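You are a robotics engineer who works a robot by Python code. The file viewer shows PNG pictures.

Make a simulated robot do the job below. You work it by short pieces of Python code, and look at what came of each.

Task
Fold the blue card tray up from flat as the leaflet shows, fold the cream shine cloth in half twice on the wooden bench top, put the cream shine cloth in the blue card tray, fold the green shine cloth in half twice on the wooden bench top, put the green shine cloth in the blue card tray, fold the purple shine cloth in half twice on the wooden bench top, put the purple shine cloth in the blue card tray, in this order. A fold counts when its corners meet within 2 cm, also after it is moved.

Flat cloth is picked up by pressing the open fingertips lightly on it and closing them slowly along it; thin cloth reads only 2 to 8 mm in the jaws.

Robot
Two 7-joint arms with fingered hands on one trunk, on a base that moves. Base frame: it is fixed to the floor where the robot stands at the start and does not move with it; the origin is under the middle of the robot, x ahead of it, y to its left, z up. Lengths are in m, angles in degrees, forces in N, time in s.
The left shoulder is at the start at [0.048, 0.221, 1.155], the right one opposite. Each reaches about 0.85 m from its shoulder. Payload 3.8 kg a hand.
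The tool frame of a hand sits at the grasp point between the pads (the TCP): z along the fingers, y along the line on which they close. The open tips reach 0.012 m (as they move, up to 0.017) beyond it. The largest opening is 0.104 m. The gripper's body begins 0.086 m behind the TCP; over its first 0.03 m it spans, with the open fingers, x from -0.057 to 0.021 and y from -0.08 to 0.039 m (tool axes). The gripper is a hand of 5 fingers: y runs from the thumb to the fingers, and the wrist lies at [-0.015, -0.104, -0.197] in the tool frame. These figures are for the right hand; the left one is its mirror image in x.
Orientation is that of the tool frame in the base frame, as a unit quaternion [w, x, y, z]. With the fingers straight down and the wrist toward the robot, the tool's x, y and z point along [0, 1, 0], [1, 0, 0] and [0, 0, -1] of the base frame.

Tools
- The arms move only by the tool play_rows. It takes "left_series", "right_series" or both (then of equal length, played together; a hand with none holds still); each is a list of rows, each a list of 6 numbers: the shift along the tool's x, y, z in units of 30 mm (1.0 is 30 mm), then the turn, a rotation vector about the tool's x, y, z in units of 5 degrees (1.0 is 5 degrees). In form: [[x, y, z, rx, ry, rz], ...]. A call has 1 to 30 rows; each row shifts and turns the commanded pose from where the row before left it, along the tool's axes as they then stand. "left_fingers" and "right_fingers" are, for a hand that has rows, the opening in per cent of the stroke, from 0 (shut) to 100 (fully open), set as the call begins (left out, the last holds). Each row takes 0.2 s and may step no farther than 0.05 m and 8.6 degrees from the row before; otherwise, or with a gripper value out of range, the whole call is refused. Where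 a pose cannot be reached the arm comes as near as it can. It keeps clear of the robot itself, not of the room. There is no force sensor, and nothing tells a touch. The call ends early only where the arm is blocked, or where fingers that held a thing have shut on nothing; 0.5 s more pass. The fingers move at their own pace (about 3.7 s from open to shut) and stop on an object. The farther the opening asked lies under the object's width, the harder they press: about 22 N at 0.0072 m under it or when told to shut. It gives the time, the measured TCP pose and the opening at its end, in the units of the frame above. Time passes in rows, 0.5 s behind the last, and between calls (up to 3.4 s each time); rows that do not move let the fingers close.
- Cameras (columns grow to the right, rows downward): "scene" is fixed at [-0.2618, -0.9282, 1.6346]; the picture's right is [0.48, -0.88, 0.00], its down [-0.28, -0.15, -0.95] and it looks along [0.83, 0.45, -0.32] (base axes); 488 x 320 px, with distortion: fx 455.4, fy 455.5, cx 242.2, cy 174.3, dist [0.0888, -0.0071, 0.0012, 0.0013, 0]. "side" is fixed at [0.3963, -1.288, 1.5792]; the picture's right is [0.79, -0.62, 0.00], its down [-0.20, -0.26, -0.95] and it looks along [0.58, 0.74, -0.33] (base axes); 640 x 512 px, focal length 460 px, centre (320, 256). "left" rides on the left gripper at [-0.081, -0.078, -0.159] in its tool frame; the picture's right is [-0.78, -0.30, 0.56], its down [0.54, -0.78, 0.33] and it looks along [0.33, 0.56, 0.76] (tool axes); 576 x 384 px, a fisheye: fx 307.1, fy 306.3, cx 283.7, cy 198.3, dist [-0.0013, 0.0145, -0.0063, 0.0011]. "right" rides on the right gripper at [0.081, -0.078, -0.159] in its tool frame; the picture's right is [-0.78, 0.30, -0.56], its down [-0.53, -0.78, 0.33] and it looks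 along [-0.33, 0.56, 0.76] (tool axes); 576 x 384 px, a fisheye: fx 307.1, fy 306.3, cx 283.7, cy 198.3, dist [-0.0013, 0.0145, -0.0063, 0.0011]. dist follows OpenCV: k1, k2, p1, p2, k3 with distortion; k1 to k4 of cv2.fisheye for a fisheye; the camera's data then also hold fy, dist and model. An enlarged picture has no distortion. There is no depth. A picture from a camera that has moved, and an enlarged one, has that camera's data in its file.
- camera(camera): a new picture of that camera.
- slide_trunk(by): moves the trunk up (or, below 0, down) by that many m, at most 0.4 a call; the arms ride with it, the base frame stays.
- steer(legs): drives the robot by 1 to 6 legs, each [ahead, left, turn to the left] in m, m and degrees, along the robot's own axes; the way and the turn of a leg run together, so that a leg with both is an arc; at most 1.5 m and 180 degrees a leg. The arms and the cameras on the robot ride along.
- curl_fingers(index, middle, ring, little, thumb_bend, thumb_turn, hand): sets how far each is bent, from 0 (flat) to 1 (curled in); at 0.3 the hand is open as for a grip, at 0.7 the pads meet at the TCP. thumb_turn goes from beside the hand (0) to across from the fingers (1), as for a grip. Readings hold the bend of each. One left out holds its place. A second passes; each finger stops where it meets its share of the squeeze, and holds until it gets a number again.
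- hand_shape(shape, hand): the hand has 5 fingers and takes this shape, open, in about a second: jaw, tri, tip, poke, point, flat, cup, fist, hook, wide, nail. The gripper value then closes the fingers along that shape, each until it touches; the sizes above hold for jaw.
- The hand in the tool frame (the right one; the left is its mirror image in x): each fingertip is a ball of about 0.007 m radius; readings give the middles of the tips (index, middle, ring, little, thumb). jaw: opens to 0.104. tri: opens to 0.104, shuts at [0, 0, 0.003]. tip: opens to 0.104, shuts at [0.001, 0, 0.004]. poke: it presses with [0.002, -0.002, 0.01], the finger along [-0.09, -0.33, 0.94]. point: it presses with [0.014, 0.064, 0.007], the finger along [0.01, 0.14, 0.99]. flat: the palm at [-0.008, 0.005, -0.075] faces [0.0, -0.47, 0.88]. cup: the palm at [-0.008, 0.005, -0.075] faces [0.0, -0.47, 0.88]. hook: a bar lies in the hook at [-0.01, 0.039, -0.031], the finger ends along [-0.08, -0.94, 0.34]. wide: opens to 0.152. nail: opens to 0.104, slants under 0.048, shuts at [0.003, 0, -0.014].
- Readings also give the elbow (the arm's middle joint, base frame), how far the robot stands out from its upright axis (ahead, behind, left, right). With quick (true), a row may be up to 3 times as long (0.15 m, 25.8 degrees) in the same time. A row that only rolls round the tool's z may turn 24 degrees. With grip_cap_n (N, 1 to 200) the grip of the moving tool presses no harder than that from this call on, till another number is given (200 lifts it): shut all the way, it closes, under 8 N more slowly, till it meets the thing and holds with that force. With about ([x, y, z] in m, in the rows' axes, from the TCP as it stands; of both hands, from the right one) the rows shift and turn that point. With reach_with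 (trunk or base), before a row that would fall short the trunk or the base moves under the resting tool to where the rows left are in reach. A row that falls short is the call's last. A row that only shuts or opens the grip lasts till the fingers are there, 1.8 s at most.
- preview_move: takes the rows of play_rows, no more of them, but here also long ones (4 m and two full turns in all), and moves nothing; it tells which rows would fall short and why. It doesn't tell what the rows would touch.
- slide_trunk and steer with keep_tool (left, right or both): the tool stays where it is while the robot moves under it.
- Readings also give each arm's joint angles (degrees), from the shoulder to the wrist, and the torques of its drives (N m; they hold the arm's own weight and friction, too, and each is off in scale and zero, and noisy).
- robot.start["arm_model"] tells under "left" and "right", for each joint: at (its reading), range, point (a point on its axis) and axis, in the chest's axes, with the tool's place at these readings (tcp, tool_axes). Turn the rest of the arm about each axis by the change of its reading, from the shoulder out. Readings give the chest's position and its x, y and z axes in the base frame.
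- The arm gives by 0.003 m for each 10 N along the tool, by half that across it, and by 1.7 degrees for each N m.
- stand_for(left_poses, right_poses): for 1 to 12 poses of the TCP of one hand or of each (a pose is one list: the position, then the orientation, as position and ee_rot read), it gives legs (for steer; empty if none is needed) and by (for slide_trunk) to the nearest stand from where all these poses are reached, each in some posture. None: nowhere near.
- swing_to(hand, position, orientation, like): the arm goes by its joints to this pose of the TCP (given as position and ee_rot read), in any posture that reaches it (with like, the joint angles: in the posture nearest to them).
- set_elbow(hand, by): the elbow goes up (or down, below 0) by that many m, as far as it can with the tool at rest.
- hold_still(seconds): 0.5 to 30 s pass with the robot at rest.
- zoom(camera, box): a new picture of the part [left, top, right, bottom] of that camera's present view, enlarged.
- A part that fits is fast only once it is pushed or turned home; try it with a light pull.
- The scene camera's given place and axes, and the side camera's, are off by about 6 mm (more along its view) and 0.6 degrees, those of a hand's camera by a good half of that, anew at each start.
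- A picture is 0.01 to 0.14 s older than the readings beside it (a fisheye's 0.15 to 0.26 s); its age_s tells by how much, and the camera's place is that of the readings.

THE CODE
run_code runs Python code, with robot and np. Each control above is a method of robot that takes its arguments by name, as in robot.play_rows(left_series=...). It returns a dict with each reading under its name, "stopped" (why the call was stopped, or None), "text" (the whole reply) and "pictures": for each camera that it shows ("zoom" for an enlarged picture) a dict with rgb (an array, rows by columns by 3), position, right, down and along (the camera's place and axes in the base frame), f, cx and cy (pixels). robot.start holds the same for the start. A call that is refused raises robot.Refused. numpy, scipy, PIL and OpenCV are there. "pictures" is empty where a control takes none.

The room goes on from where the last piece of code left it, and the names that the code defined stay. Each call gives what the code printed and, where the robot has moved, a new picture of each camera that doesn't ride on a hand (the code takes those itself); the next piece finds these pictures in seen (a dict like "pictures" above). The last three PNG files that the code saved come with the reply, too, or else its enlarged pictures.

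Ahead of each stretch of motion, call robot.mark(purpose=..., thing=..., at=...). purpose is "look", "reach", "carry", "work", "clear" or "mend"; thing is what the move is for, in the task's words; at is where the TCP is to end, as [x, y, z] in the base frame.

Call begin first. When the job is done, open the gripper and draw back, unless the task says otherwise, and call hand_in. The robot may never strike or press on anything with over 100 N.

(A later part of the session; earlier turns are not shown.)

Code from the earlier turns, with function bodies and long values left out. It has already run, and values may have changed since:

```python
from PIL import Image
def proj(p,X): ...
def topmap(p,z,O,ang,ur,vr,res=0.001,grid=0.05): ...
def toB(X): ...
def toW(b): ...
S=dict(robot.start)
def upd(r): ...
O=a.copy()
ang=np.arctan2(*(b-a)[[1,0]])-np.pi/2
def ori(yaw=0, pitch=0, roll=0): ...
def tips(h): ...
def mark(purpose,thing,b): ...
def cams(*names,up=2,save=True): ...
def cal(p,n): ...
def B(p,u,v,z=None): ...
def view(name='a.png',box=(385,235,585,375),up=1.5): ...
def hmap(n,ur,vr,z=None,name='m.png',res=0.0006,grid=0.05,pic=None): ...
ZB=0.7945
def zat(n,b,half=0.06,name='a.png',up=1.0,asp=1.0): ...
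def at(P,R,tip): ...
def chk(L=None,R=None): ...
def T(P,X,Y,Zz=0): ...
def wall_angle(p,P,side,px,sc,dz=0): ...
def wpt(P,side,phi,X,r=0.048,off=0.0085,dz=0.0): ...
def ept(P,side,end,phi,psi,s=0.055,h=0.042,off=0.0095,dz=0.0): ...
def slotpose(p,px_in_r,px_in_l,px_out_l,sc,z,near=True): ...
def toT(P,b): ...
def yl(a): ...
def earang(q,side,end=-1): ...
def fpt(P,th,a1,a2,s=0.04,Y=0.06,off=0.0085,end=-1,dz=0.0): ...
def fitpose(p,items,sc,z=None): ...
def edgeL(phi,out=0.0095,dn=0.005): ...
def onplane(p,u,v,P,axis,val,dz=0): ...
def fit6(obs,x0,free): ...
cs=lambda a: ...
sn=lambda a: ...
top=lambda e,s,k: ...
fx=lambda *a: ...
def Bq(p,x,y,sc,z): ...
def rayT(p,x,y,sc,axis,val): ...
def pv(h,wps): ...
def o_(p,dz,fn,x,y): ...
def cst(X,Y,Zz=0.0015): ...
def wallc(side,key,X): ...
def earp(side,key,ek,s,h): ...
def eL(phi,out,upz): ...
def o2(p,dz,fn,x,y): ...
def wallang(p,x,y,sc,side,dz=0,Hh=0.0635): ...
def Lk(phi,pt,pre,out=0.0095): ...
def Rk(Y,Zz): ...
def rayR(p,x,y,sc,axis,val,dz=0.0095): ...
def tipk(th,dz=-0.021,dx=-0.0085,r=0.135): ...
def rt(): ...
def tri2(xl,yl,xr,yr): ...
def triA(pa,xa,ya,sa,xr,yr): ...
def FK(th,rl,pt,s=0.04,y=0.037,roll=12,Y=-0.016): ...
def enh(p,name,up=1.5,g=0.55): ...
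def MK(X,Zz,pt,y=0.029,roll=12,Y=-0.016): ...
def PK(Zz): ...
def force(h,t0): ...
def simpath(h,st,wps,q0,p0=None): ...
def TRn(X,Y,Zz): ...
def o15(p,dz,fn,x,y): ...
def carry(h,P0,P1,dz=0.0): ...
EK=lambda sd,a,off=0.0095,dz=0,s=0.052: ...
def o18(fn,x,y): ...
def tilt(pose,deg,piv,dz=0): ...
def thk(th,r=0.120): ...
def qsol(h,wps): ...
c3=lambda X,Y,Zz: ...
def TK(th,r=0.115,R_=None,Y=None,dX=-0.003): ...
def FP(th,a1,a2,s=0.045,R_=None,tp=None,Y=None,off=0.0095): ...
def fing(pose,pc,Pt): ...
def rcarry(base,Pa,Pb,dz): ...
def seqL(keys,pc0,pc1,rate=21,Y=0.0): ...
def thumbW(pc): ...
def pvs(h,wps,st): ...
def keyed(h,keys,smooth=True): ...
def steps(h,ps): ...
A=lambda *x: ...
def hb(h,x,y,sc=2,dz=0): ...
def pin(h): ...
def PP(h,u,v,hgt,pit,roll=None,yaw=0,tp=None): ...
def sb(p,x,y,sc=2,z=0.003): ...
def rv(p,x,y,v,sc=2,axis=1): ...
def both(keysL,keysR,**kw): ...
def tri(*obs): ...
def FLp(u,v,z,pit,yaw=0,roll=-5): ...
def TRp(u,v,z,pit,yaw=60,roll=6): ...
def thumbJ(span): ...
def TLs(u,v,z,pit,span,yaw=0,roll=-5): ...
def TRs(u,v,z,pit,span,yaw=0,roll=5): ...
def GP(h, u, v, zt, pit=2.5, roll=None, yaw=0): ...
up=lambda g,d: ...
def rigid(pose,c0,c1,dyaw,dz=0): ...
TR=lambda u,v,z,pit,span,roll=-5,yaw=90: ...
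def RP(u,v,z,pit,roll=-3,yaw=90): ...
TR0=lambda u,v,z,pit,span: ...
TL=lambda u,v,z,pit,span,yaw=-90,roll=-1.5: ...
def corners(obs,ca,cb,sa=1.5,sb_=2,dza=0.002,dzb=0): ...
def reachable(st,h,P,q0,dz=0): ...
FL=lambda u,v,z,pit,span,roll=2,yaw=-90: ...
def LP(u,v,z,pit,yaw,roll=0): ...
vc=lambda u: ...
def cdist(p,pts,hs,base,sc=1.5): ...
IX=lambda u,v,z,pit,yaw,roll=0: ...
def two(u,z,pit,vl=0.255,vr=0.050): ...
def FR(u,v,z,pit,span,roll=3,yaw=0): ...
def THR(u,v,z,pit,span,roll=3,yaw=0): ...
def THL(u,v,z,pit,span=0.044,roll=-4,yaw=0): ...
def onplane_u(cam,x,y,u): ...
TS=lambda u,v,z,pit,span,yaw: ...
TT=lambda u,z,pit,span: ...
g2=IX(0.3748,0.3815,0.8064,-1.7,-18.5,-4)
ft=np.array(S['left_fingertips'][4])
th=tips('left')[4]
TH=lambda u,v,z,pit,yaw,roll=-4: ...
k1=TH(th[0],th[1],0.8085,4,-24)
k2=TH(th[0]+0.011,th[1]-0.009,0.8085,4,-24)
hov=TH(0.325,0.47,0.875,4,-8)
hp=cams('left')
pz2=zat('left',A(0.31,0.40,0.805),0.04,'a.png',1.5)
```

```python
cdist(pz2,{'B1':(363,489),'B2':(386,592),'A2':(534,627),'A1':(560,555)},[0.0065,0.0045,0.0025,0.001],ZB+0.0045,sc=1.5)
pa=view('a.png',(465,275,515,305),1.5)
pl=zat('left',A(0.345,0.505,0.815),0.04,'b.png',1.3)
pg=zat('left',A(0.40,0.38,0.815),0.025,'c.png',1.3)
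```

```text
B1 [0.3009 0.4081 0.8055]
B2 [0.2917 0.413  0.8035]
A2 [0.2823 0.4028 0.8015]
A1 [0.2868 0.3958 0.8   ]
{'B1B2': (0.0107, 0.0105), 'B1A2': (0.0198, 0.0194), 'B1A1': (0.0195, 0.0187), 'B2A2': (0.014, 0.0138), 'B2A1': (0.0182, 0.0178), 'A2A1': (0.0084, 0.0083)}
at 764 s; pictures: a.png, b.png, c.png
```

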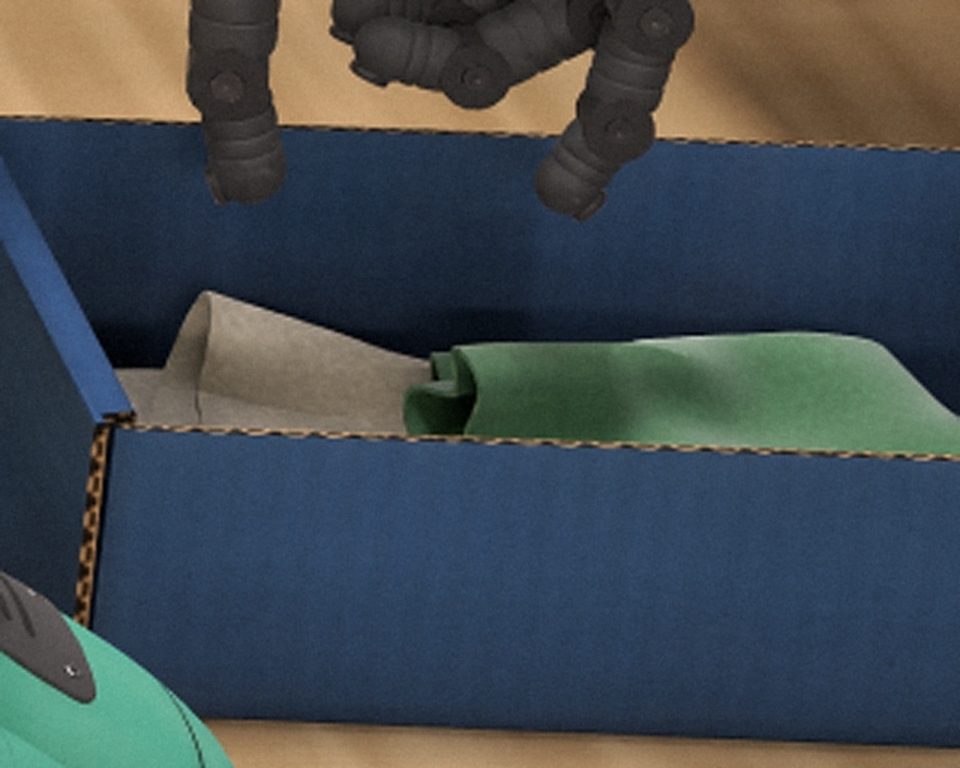

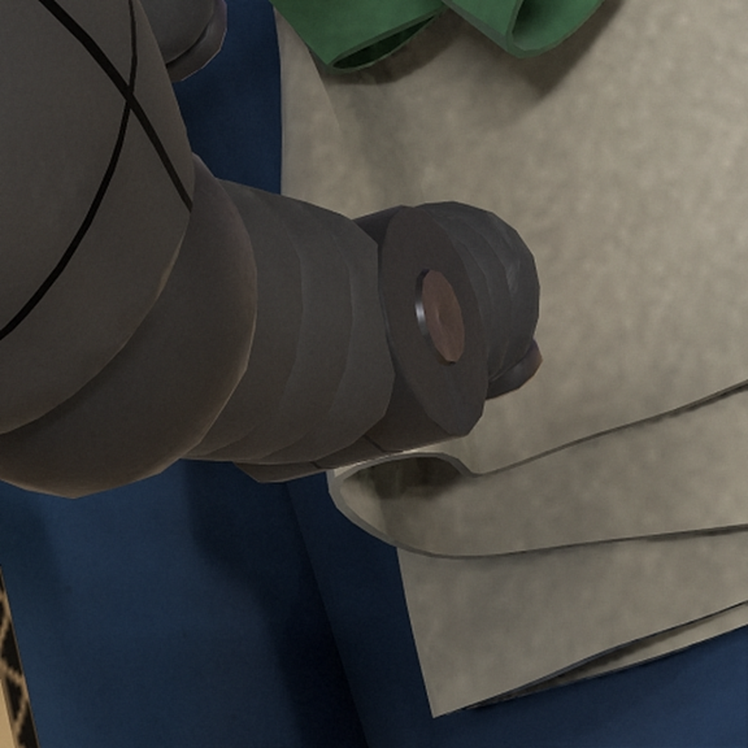

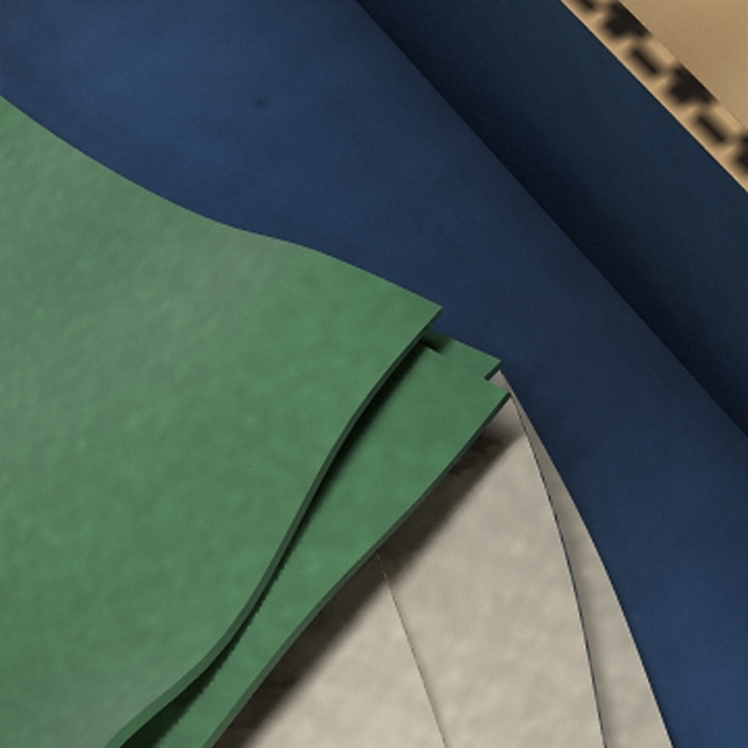

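```python
for l in [(345,468),(370,458),(400,453),(430,453)]:
    X=tri((pa,207/1.5,292/1.5,0),(pl,l[0]/1.3,l[1]/1.3,0.002));print(X,(proj(pa,toW(X))[0]*1.5).round(0))
print('B1 foot',tri((pa,197/1.5,420/1.5,0),(pl,475/1.3,475/1.3,0.002)))
def onplane_v(cam,x,y,v):
    a=toB(cam['position']);d=B(cam,x,y,ZB-0.3)-a;return (a+d*(v-a[1])/d[1]).round(4)
print([onplane_v(pa,x/1.5,y/1.5,0.508) for x,y in[(207,292),(280,312),(350,338),(430,358)]])
print('thumb',tips('left')[4].round(4),(proj(pa,toW(tips('left')[4]))[0]*1.5).round(0),(proj(pa,toW(tips('left')[0]))[0]*1.5).round(0))
print('green pleat',tri((pa,455/1.5,348/1.5,0),(cal(hp['left'],'left'),640/2,513/2,0.002)))
```

```text
[0.328  0.5048 0.8327] [207. 293.]
[0.3269 0.5009 0.8343] [208. 293.]
[0.3253 0.4967 0.836 ] [207. 293.]
[0.3236 0.4929 0.8376] [205. 293.]
B1 foot [0.3288 0.5039 0.8027]
[array([0.3291, 0.508 , 0.8314]), array([0.3455, 0.508 , 0.8269]), array([0.3613, 0.508 , 0.8209]), array([0.3792, 0.508 , 0.8163])]
thumb [0.3221 0.4707 0.8761] [246. 166.] [563. 187.]
green pleat [0.3652 0.4528 0.842 ]
at 764 s; pictures: none, as the robot has not moved
```

```python
r=upd(robot.curl_fingers(index=0.82,hand='left'))
ft=np.array(S['left_fingertips'][4]);print(S['left_fingertips'])
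k0=TH(0.361,0.503,0.848,12,-36,0);k1=TH(0.362,0.505,0.8205,12,-36,0);k2=TH(0.347,0.499,0.8205,12,-36,0)
mark('mend','cream shine cloth',k2[0])
r=both([(6,k0),(11,k1)],None)
pz1=zat('left',A(0.31,0.42,0.805),0.05,'c.png',1.3)
r=both([(5,k2)],None)
print(tips('left').round(4))
hp=cams('left',up=1.5)
pa=view('a.png',(465,270,520,305),1.5)
pz2=zat('left',A(0.31,0.42,0.805),0.05,'b.png',1.3)
```

```text
[[-0.0048, -0.0102, -0.0105], [0.0092, -0.0108, -0.0216], [0.0255, -0.0142, -0.025], [0.0358, -0.0106, -0.0316], [0.0024, -0.0396, 0.0027]]
(np.float64(0.0085), np.float64(6.5))
 chk left err 0.0001 (0.055, 'elb', 'upper') [ 51.  44. -38.  40. 102. -49. -66.] [-0.026  0.502  1.083]
 armarm (0.272, 'sh', 'sh')
left p [0.392  0.4804 0.8329] err mm [ 0.5 -0.2  1.5] rot [0.2 0.1 0.1] gap 0.0198 q [50.5, 43.8, -36.5, 40.4, 100.1, -49.8, -65.6] elb [-0.027  0.501  1.082] (0.088, 'palm2', 'bench')
(np.float64(0.0042), np.float64(0.0))
 chk left err 0.0001 (0.086, 'palm2', 'bench') [ 45.  48. -36.  49. 101. -47. -61.] [-0.047  0.518  1.076]
 armarm (0.272, 'sh', 'sh')
left p [0.3775 0.4742 0.8326] err mm [ 1.  -0.4  1.2] rot [ 0.3 -0.   0.1] gap 0.0198 q [45.2, 47.8, -36.1, 49.7, 100.0, -47.4, -60.7] elb [-0.047  0.518  1.077] (0.088, 'palm2', 'bench')
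[[0.3602 0.4802 0.8479]
 [0.3707 0.4904 0.8516]
 [0.377  0.5059 0.8543]
 [0.3848 0.513  0.8615]
 [0.348  0.4986 0.8219]]
at 769 s; pictures: scene, side, h.png, a.png, b.png
```

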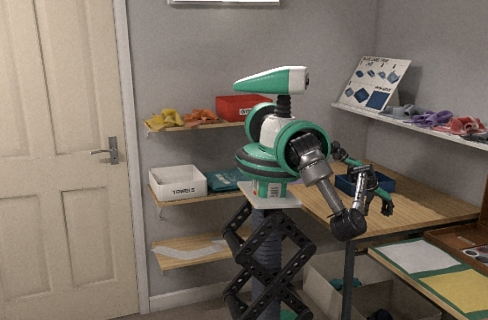

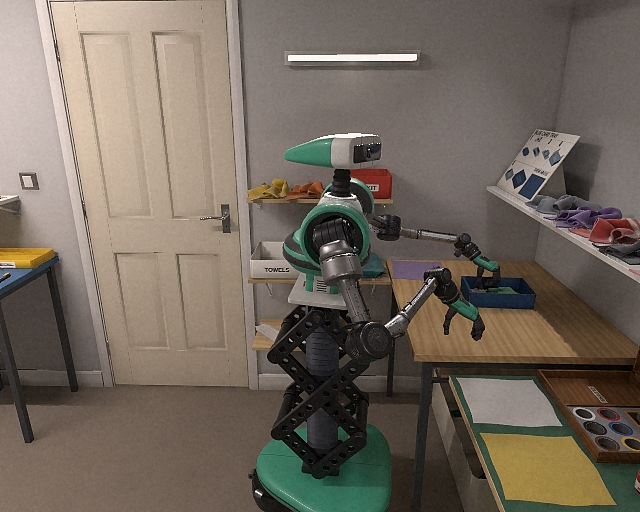

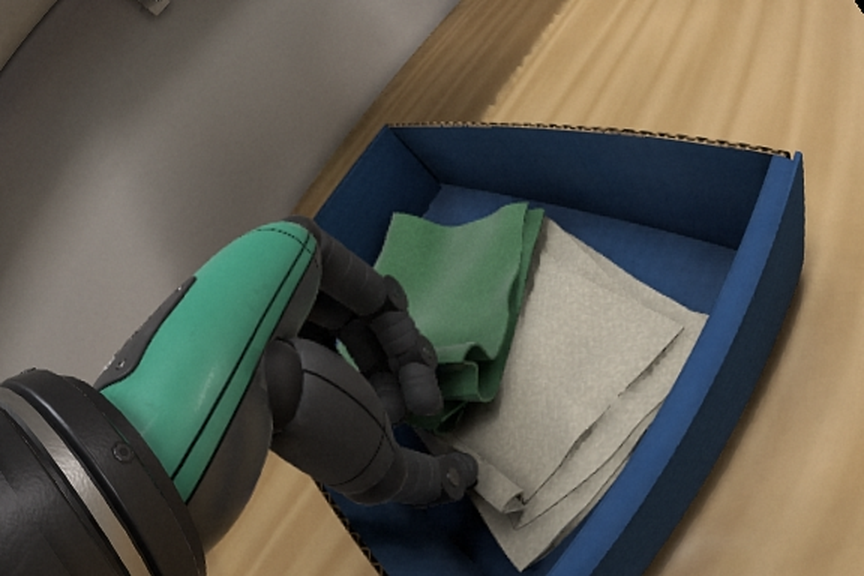

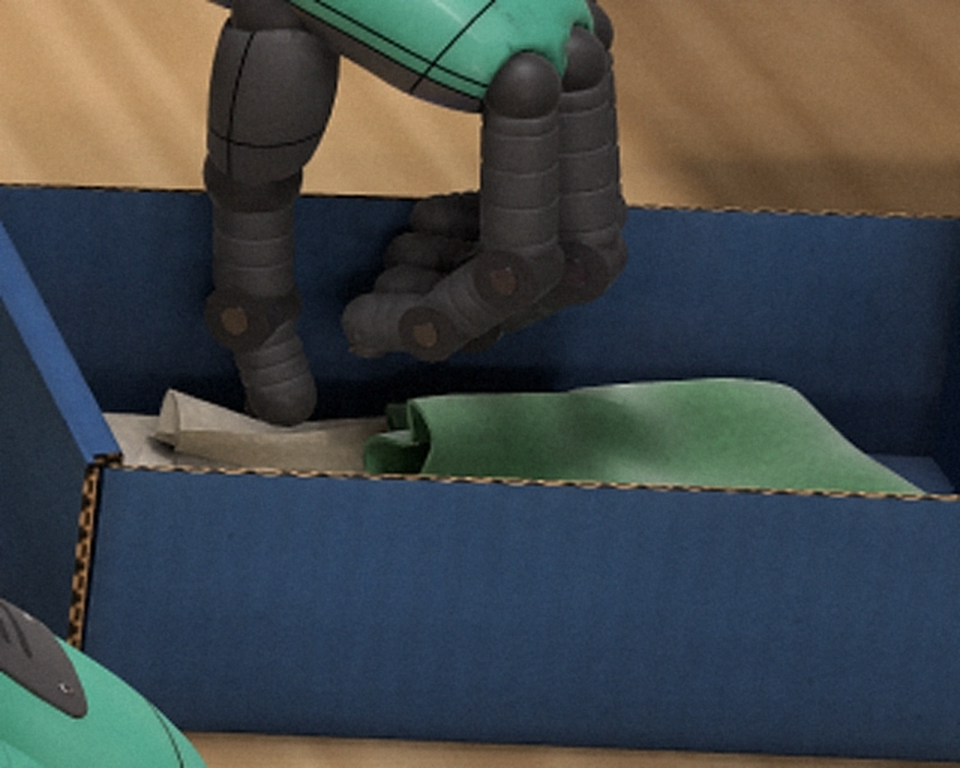

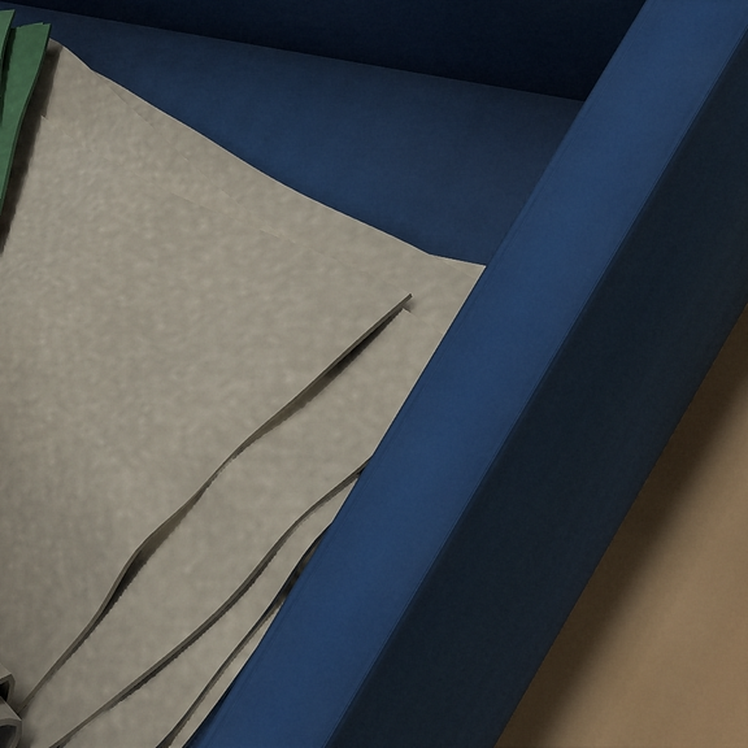

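```python
a=topmap(pz1,ZB+0.010,O,ang,(0.27,0.39),(0.37,0.53),0.00025,0.01);b_=topmap(pz2,ZB+0.010,O,ang,(0.27,0.39),(0.37,0.53),0.00025,0.01)
Image.fromarray(np.vstack([a,b_])).save('m1.png')
hmap('left',(0.26,0.45),(0.35,0.55),ZB+0.010,'m2.png',0.00025,0.01)
```

```text
at 769 s; pictures: m1.png, m2.png
```

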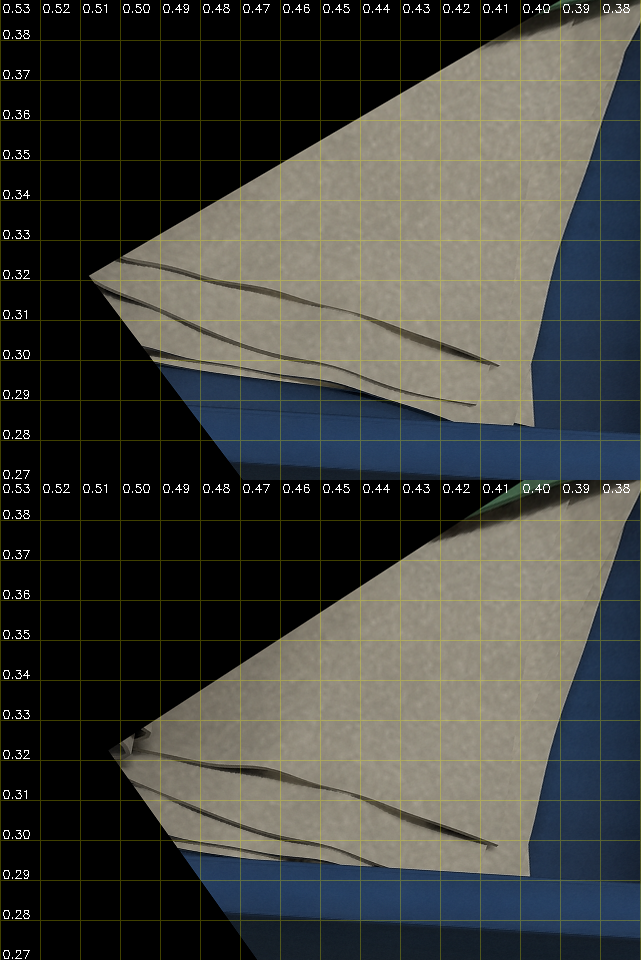

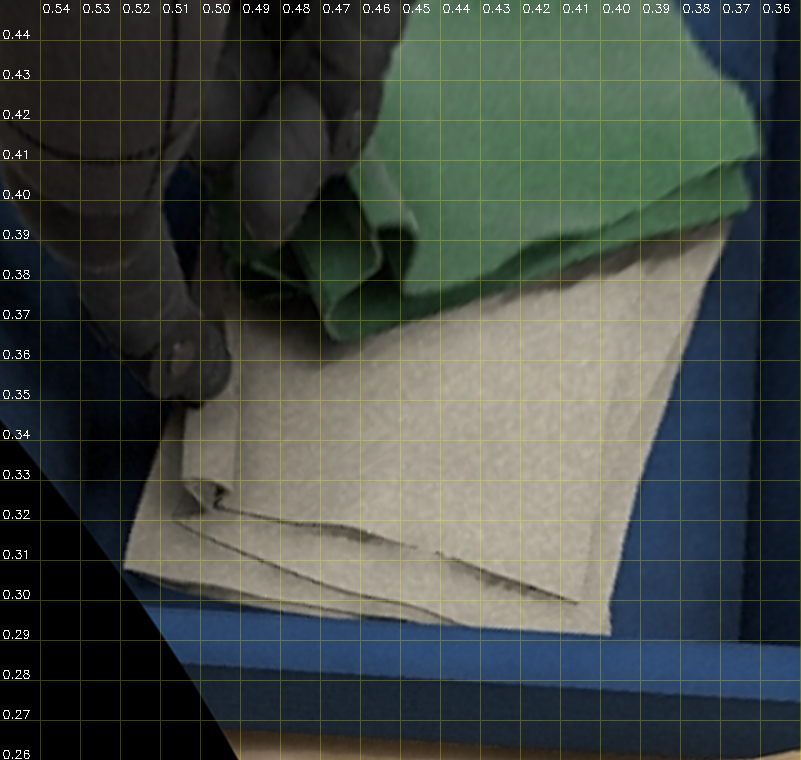

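```python
k1=TH(0.350,0.4995,0.8138,12,-36,0);k2=TH(0.338,0.497,0.8138,12,-36,0)
r=both([(3,k1),(7,k2)],None)
print(tips('left').round(4))
hp=cams('left',up=1.5)
pa=view('a.png',(465,270,520,305),1.5)
hmap('left',(0.26,0.45),(0.35,0.55),ZB+0.010,'m2.png',0.00025,0.01)
```

```text
(np.float64(0.0041), np.float64(0.0))
 chk left err 0.0001 (0.079, 'palm2', 'bench') [ 42.  49. -35.  52. 101. -46. -61.] [-0.057  0.524  1.073]
 armarm (0.272, 'sh', 'sh')
left p [0.3684 0.4725 0.8254] err mm [ 1.  -0.2  0.7] rot [ 0.3 -0.   0.1] gap 0.0198 q [42.4, 49.0, -35.5, 52.8, 100.2, -45.9, -59.9] elb [-0.057  0.524  1.073] (0.081, 'palm2', 'bench')
[[0.3512 0.4785 0.8407]
 [0.3616 0.4886 0.8444]
 [0.3679 0.5042 0.8471]
 [0.3757 0.5112 0.8543]
 [0.3389 0.4969 0.8147]]
at 771 s; pictures: scene, side, h.png, a.png, m2.png
```

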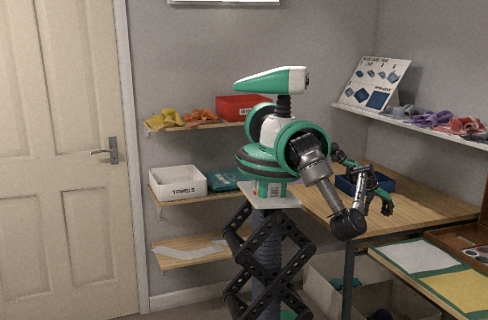

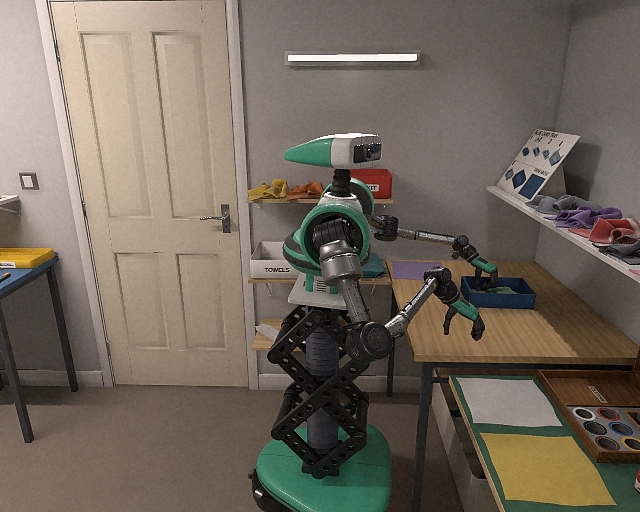

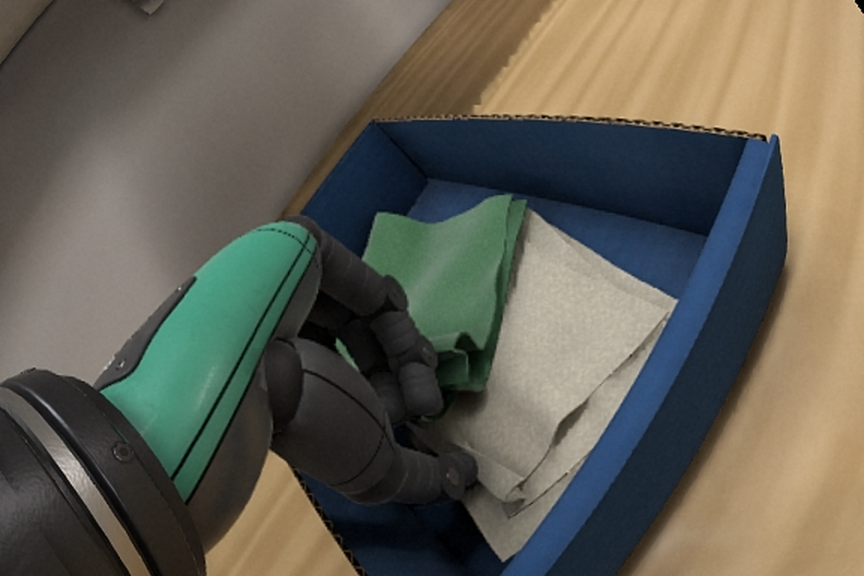

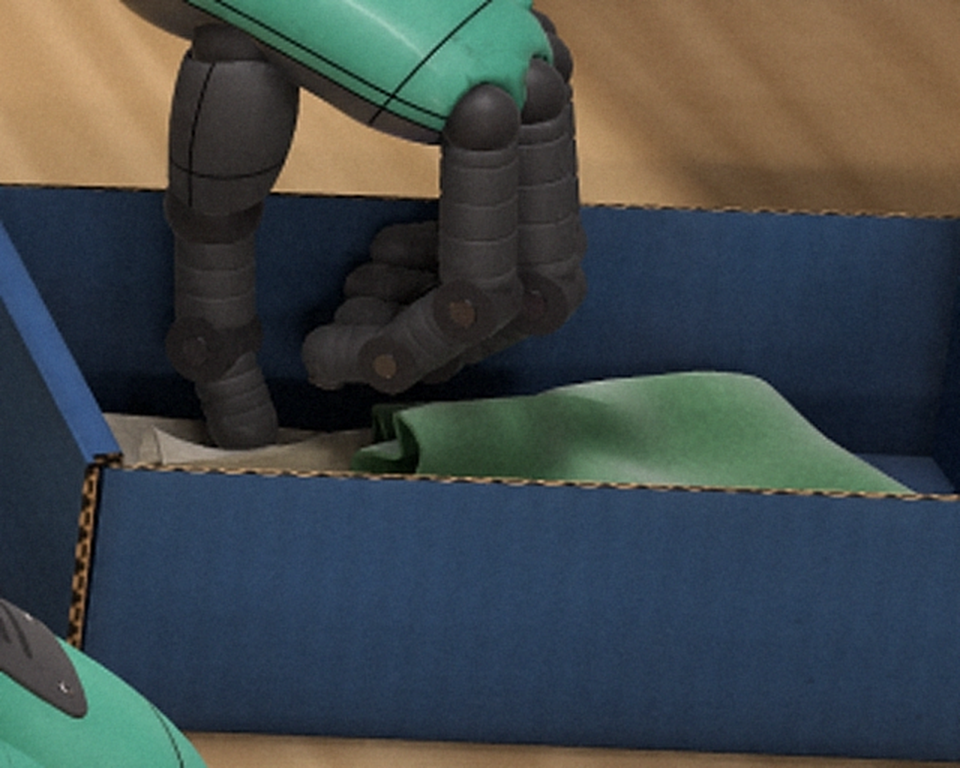

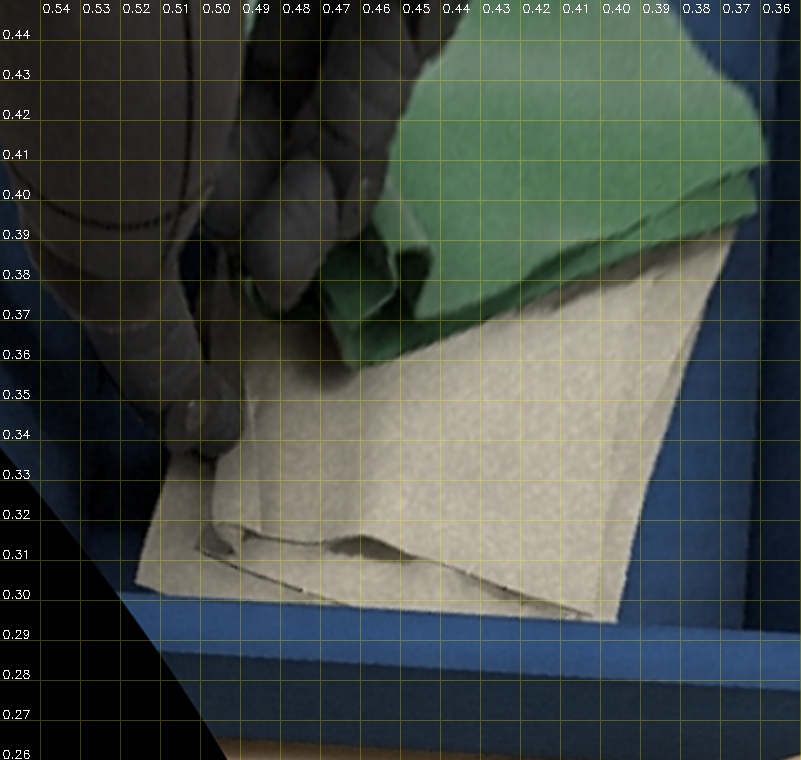

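```python
k2=TH(0.3295,0.4945,0.8142,12,-36,0);hov=TH(0.34,0.47,0.885,6,-10,-3)
r=both([(3,k2),(4,k2),(8,up(k2,0.03)),(14,hov)],None)
hp=cams('left',up=1.5)
pz2=zat('left',A(0.30,0.405,0.805),0.035,'a.png',1.5)
hmap('left',(0.26,0.53),(0.34,0.55),ZB+0.010,'m2.png',0.0003,0.01)
```

```text
(np.float64(0.0099), np.float64(6.2))
 chk left err 0.0 (0.058, 'elb', 'upper') [ 48.  58. -46.  73.  69. -43.   3.] [-0.065  0.552  1.109]
 armarm (0.272, 'sh', 'sh')
left p [0.3801 0.4611 0.8935] err mm [2.  0.1 1.6] rot [ 0.1 -0.2 -0.1] gap 0.0198 q [48.7, 58.2, -46.5, 73.3, 69.0, -43.0, 2.9] elb [-0.063  0.553  1.11 ] (0.06, 'elb', 'upper')
at 774 s; pictures: scene, side, h.png, a.png, m2.png
```

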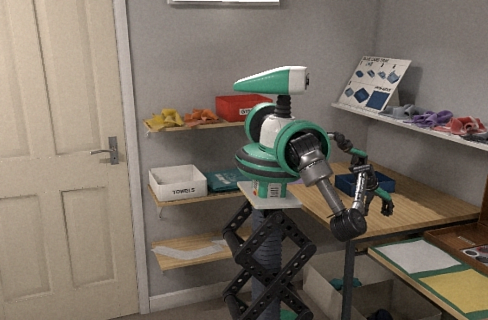

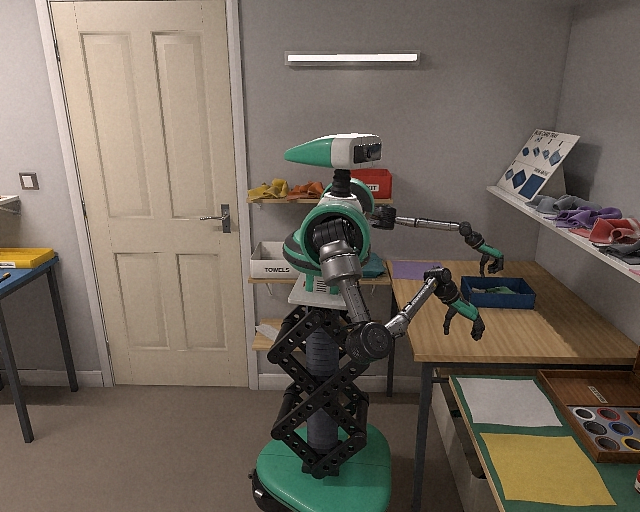

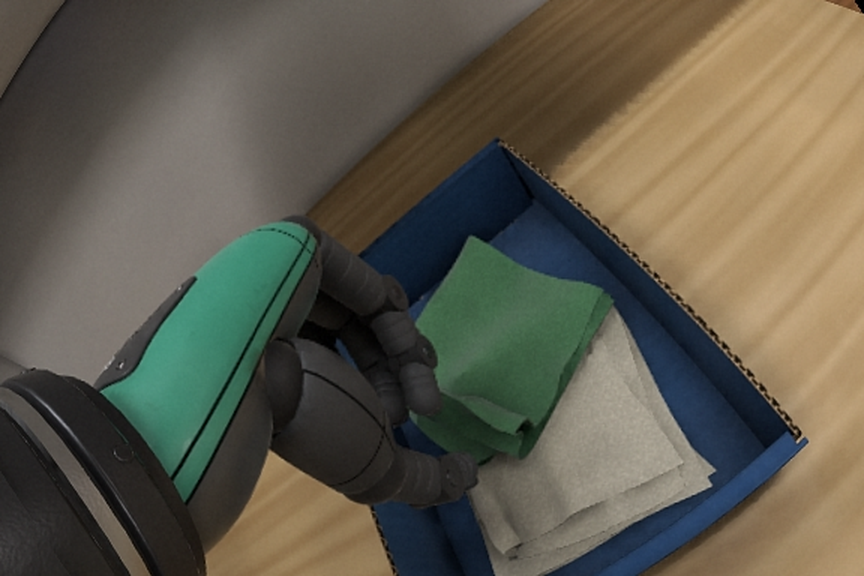

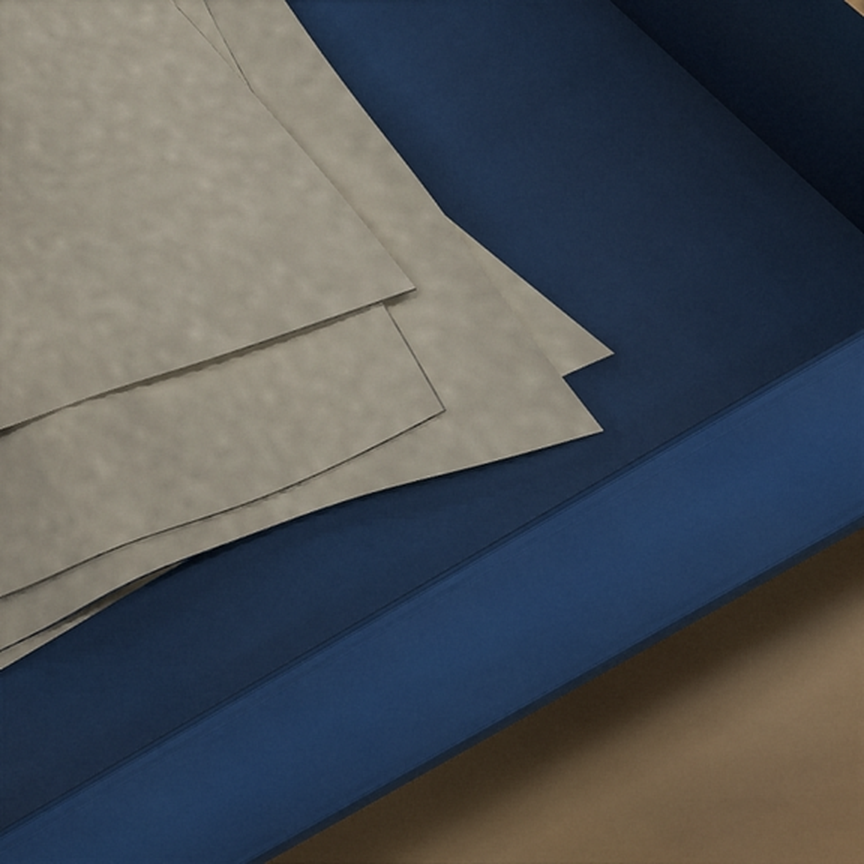

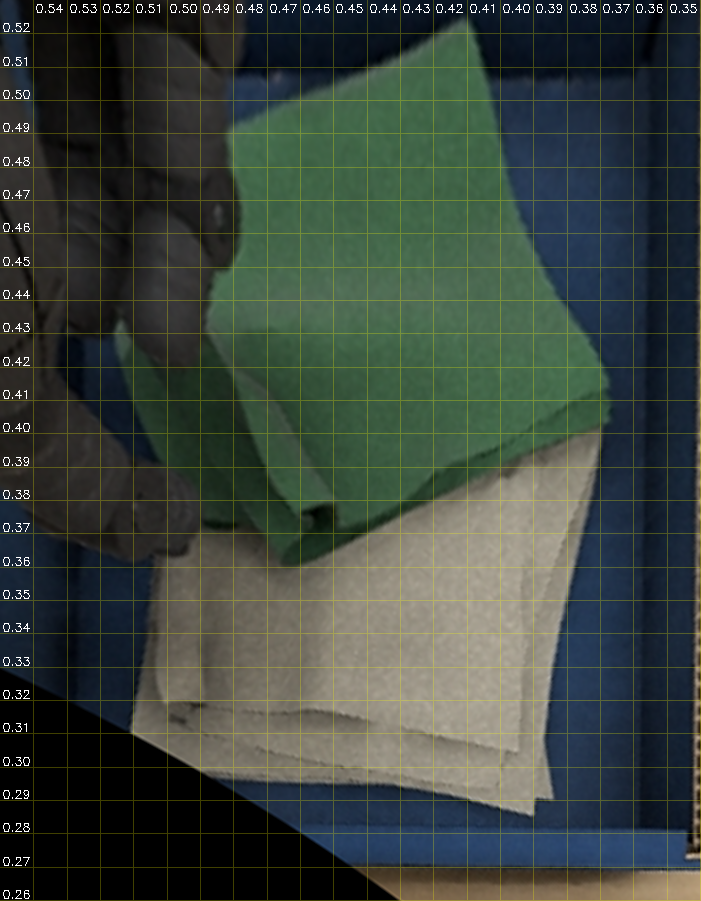

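```python
g1=IX(0.376,0.378,0.8062,-2.6,-16,-4)
mark('mend','cream shine cloth',g1[0])
r=both([(8,up(g1,0.04))],None)
r=upd(robot.curl_fingers(index=0.58,thumb_bend=0.55,hand='left'))
print(S['left_bend'],S['left_fingertips'],tips('left').round(4))
pz2=zat('left',A(0.30,0.40,0.805),0.035,'a.png',1.5)
pg=zat('left',A(0.405,0.375,0.815),0.025,'c.png',1.3)
hmap('left',(0.27,0.42),(0.35,0.47),ZB+0.010,'m2.png',0.0002,0.01)
```

```text
(np.float64(0.0138), np.float64(1.7))
 chk left err 0.0 (0.061, 'elb', 'upper') [ 50.  51. -51.  73.  66. -50.   4.] [-0.044  0.527  1.093]
 armarm (0.272, 'sh', 'sh')
left p [0.357  0.3896 0.8517] err mm [ 0.7 -0.6  0.9] rot [ 0.   0.  -0.1] gap 0.0198 q [51.4, 51.6, -52.2, 73.1, 67.0, -50.0, 4.4] elb [-0.042  0.528  1.096] (0.085, 'elb', 'upper')
[0.64, 0.82, 0.82, 0.82, 0.55, 1.0] [[-0.0061, 0.0177, 0.0005], [0.0092, -0.0108, -0.0216], [0.0255, -0.0142, -0.025], [0.0358, -0.0106, -0.0316], [-0.0004, -0.0272, 0.0032]] [[0.3725 0.3792 0.851 ]
 [0.3507 0.403  0.8733]
 [0.3521 0.4197 0.8757]
 [0.3588 0.429  0.8814]
 [0.3307 0.3969 0.85  ]]
at 777 s; pictures: scene, side, a.png, c.png, m2.png
```

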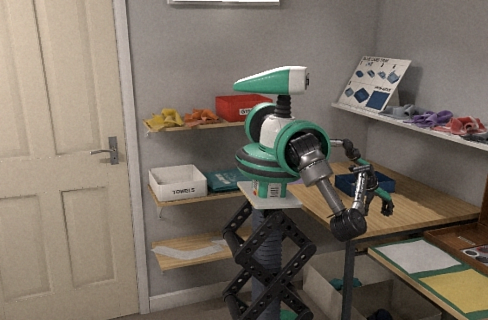

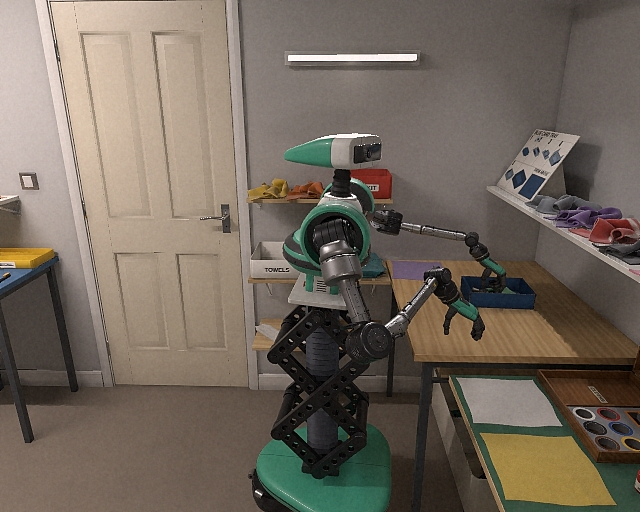

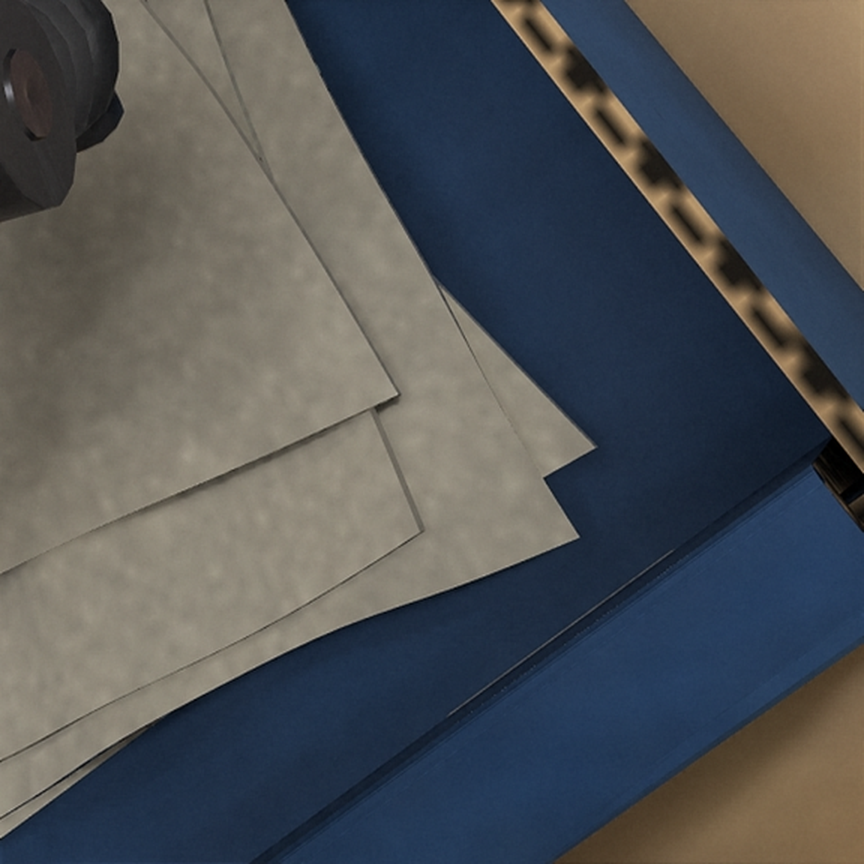

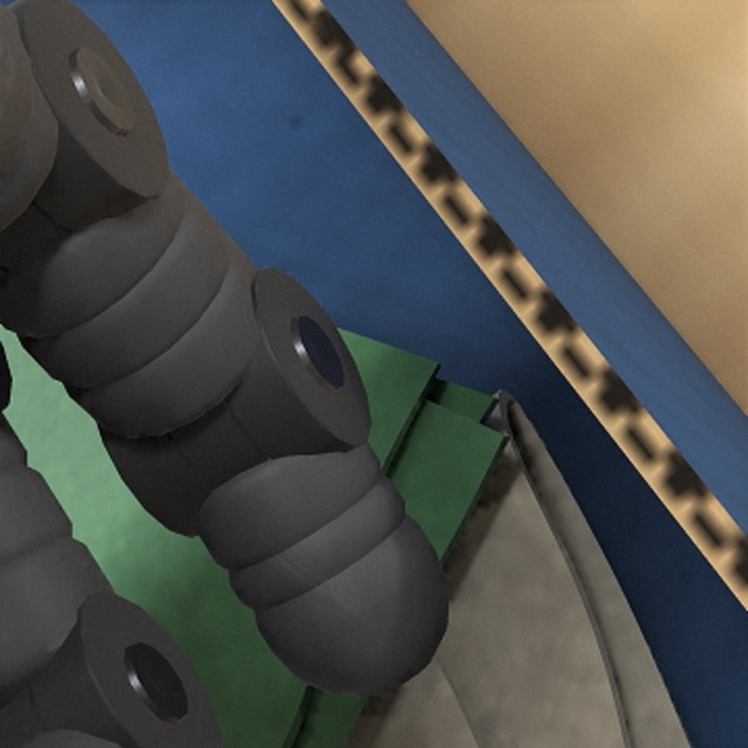

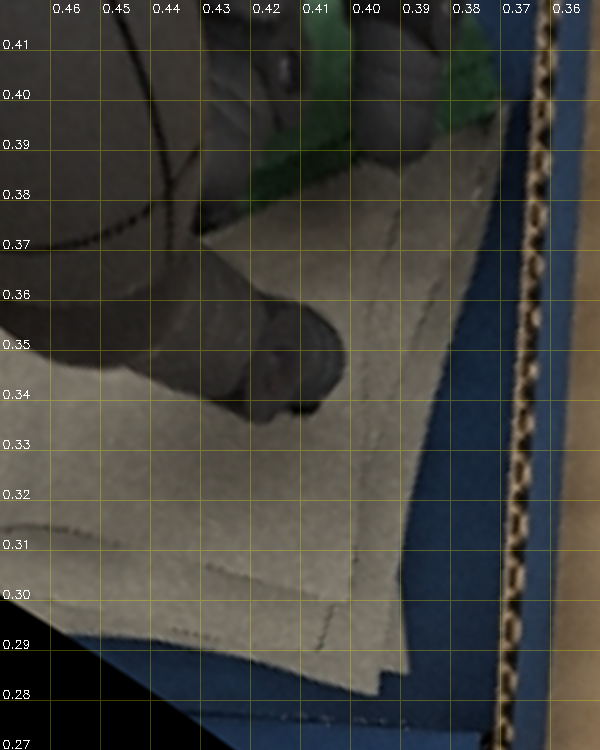

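```python
cdist(pz2,{'B1':(399,395),'B2':(423,531),'A2':(579,538),'A1':(598,447)},[0.0065,0.0045,0.0025,0.001],ZB+0.0045,sc=1.5)
g1=IX(0.3755,0.3805,0.8060,-3.1,-22,-4)
r=both([(7,g1)],None)
print(S['left_bend'],tips('left').round(4))
r=upd(robot.curl_fingers(thumb_bend=0.46,hand='left'))
print(S['left_bend']);print(tips('left').round(4))
pz2=zat('left',A(0.30,0.40,0.805),0.035,'a.png',1.5)
hmap('left',(0.27,0.42),(0.35,0.47),ZB+0.010,'m2.png',0.0002,0.01)
```

```text
B1 [0.2987 0.4001 0.8055]
B2 [0.289  0.4067 0.8035]
A2 [0.2805 0.3955 0.8015]
A1 [0.285  0.3891 0.8   ]
{'B1B2': (0.0119, 0.0117), 'B1A2': (0.0192, 0.0188), 'B1A1': (0.0184, 0.0176), 'B2A2': (0.0142, 0.0141), 'B2A1': (0.0184, 0.018), 'A2A1': (0.008, 0.0079)}
(np.float64(0.0076), np.float64(1.1))
 chk left err 0.0 (0.064, 'palm2', 'bench') [ 50.  47. -52.  64.  74. -47. -11.] [-0.036  0.512  1.082]
 armarm (0.272, 'sh', 'sh')
left p [0.3585 0.3938 0.8139] err mm [ 1.3 -0.9  3.1] rot [-0.1 -0.1  0.2] gap 0.0363 q [50.2, 47.4, -51.7, 64.0, 73.2, -47.3, -10.2] elb [-0.036  0.512  1.082] (0.069, 'palm2', 'bench')
[0.57, 0.82, 0.82, 0.82, 0.55, 1.0] [[0.3778 0.3796 0.8093]
 [0.3535 0.4073 0.8353]
 [0.3566 0.4239 0.8377]
 [0.3642 0.4324 0.8434]
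 [0.3316 0.4039 0.8122]]
[0.58, 0.82, 0.82, 0.82, 0.48, 1.0]
[[0.3782 0.3795 0.8091]
 [0.3539 0.4072 0.8351]
 [0.3569 0.4237 0.8375]
 [0.3645 0.4323 0.8431]
 [0.3246 0.4096 0.8122]]
at 780 s; pictures: scene, side, a.png, m2.png
```

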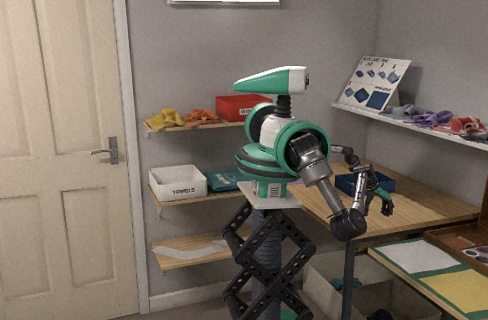

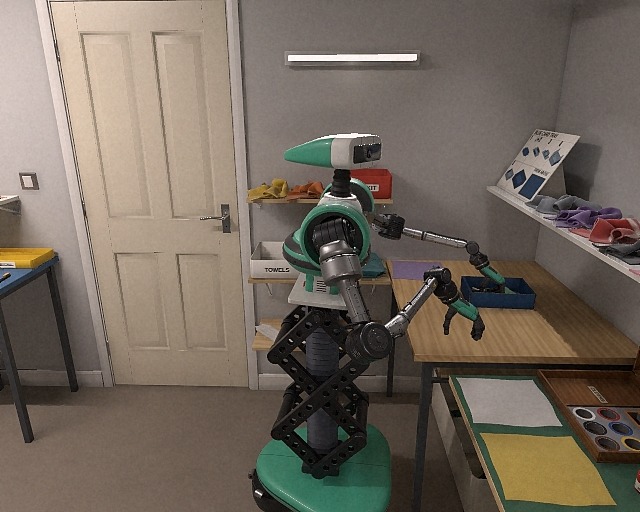

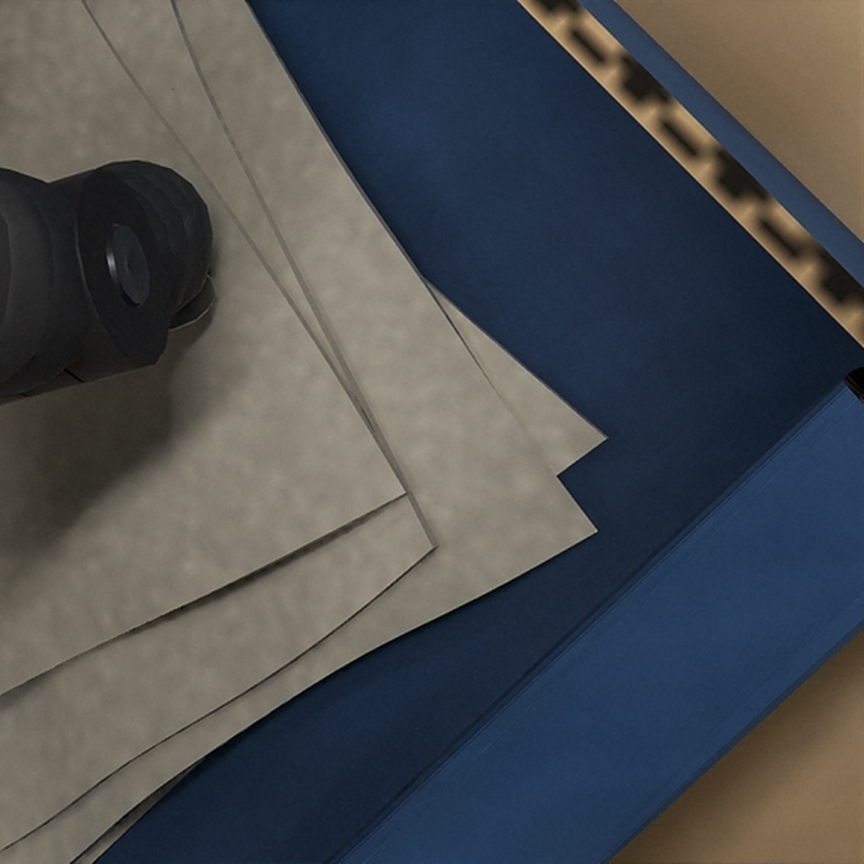

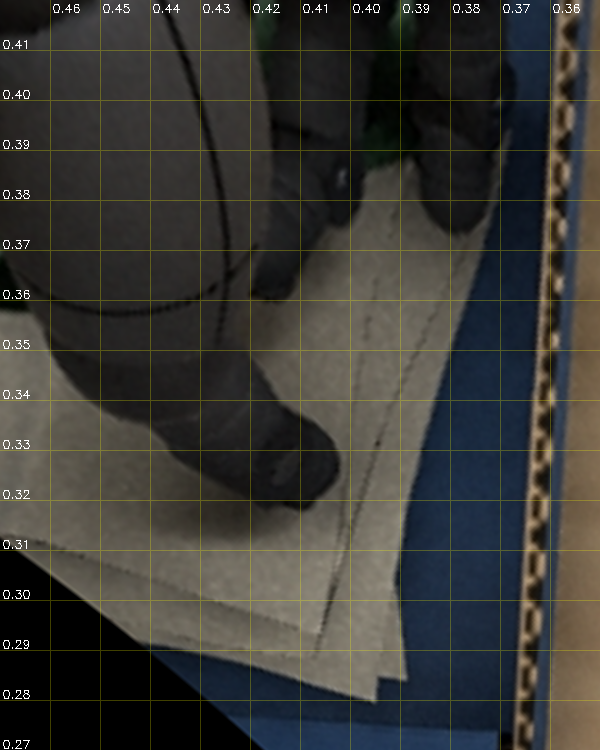

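```python
g2=IX(0.3755,0.3805,0.8060,-3.0,-14,-4)
r=both([(4,g2)],None)
print(tips('left').round(4))
pz2=zat('left',A(0.30,0.40,0.805),0.035,'a.png',1.5)
hmap('left',(0.27,0.42),(0.35,0.47),ZB+0.010,'m2.png',0.0002,0.01)
```

```text
(np.float64(0.001), np.float64(2.5))
 chk left err 0.0 (0.064, 'palm2', 'bench') [ 49.  49. -53.  69.  65. -46.   5.] [-0.042  0.517  1.082]
 armarm (0.272, 'sh', 'sh')
left p [0.3575 0.3914 0.814 ] err mm [ 2.1 -0.5  3.3] rot [-0.2 -0.1 -0.3] gap 0.0465 q [49.1, 48.6, -52.5, 68.2, 65.5, -46.2, 4.2] elb [-0.04   0.517  1.082] (0.068, 'palm2', 'bench')
[[0.3785 0.3799 0.8095]
 [0.3507 0.4042 0.8354]
 [0.3516 0.421  0.8378]
 [0.358  0.4305 0.8434]
 [0.3214 0.4037 0.8128]]
at 781 s; pictures: scene, side, a.png, m2.png
```

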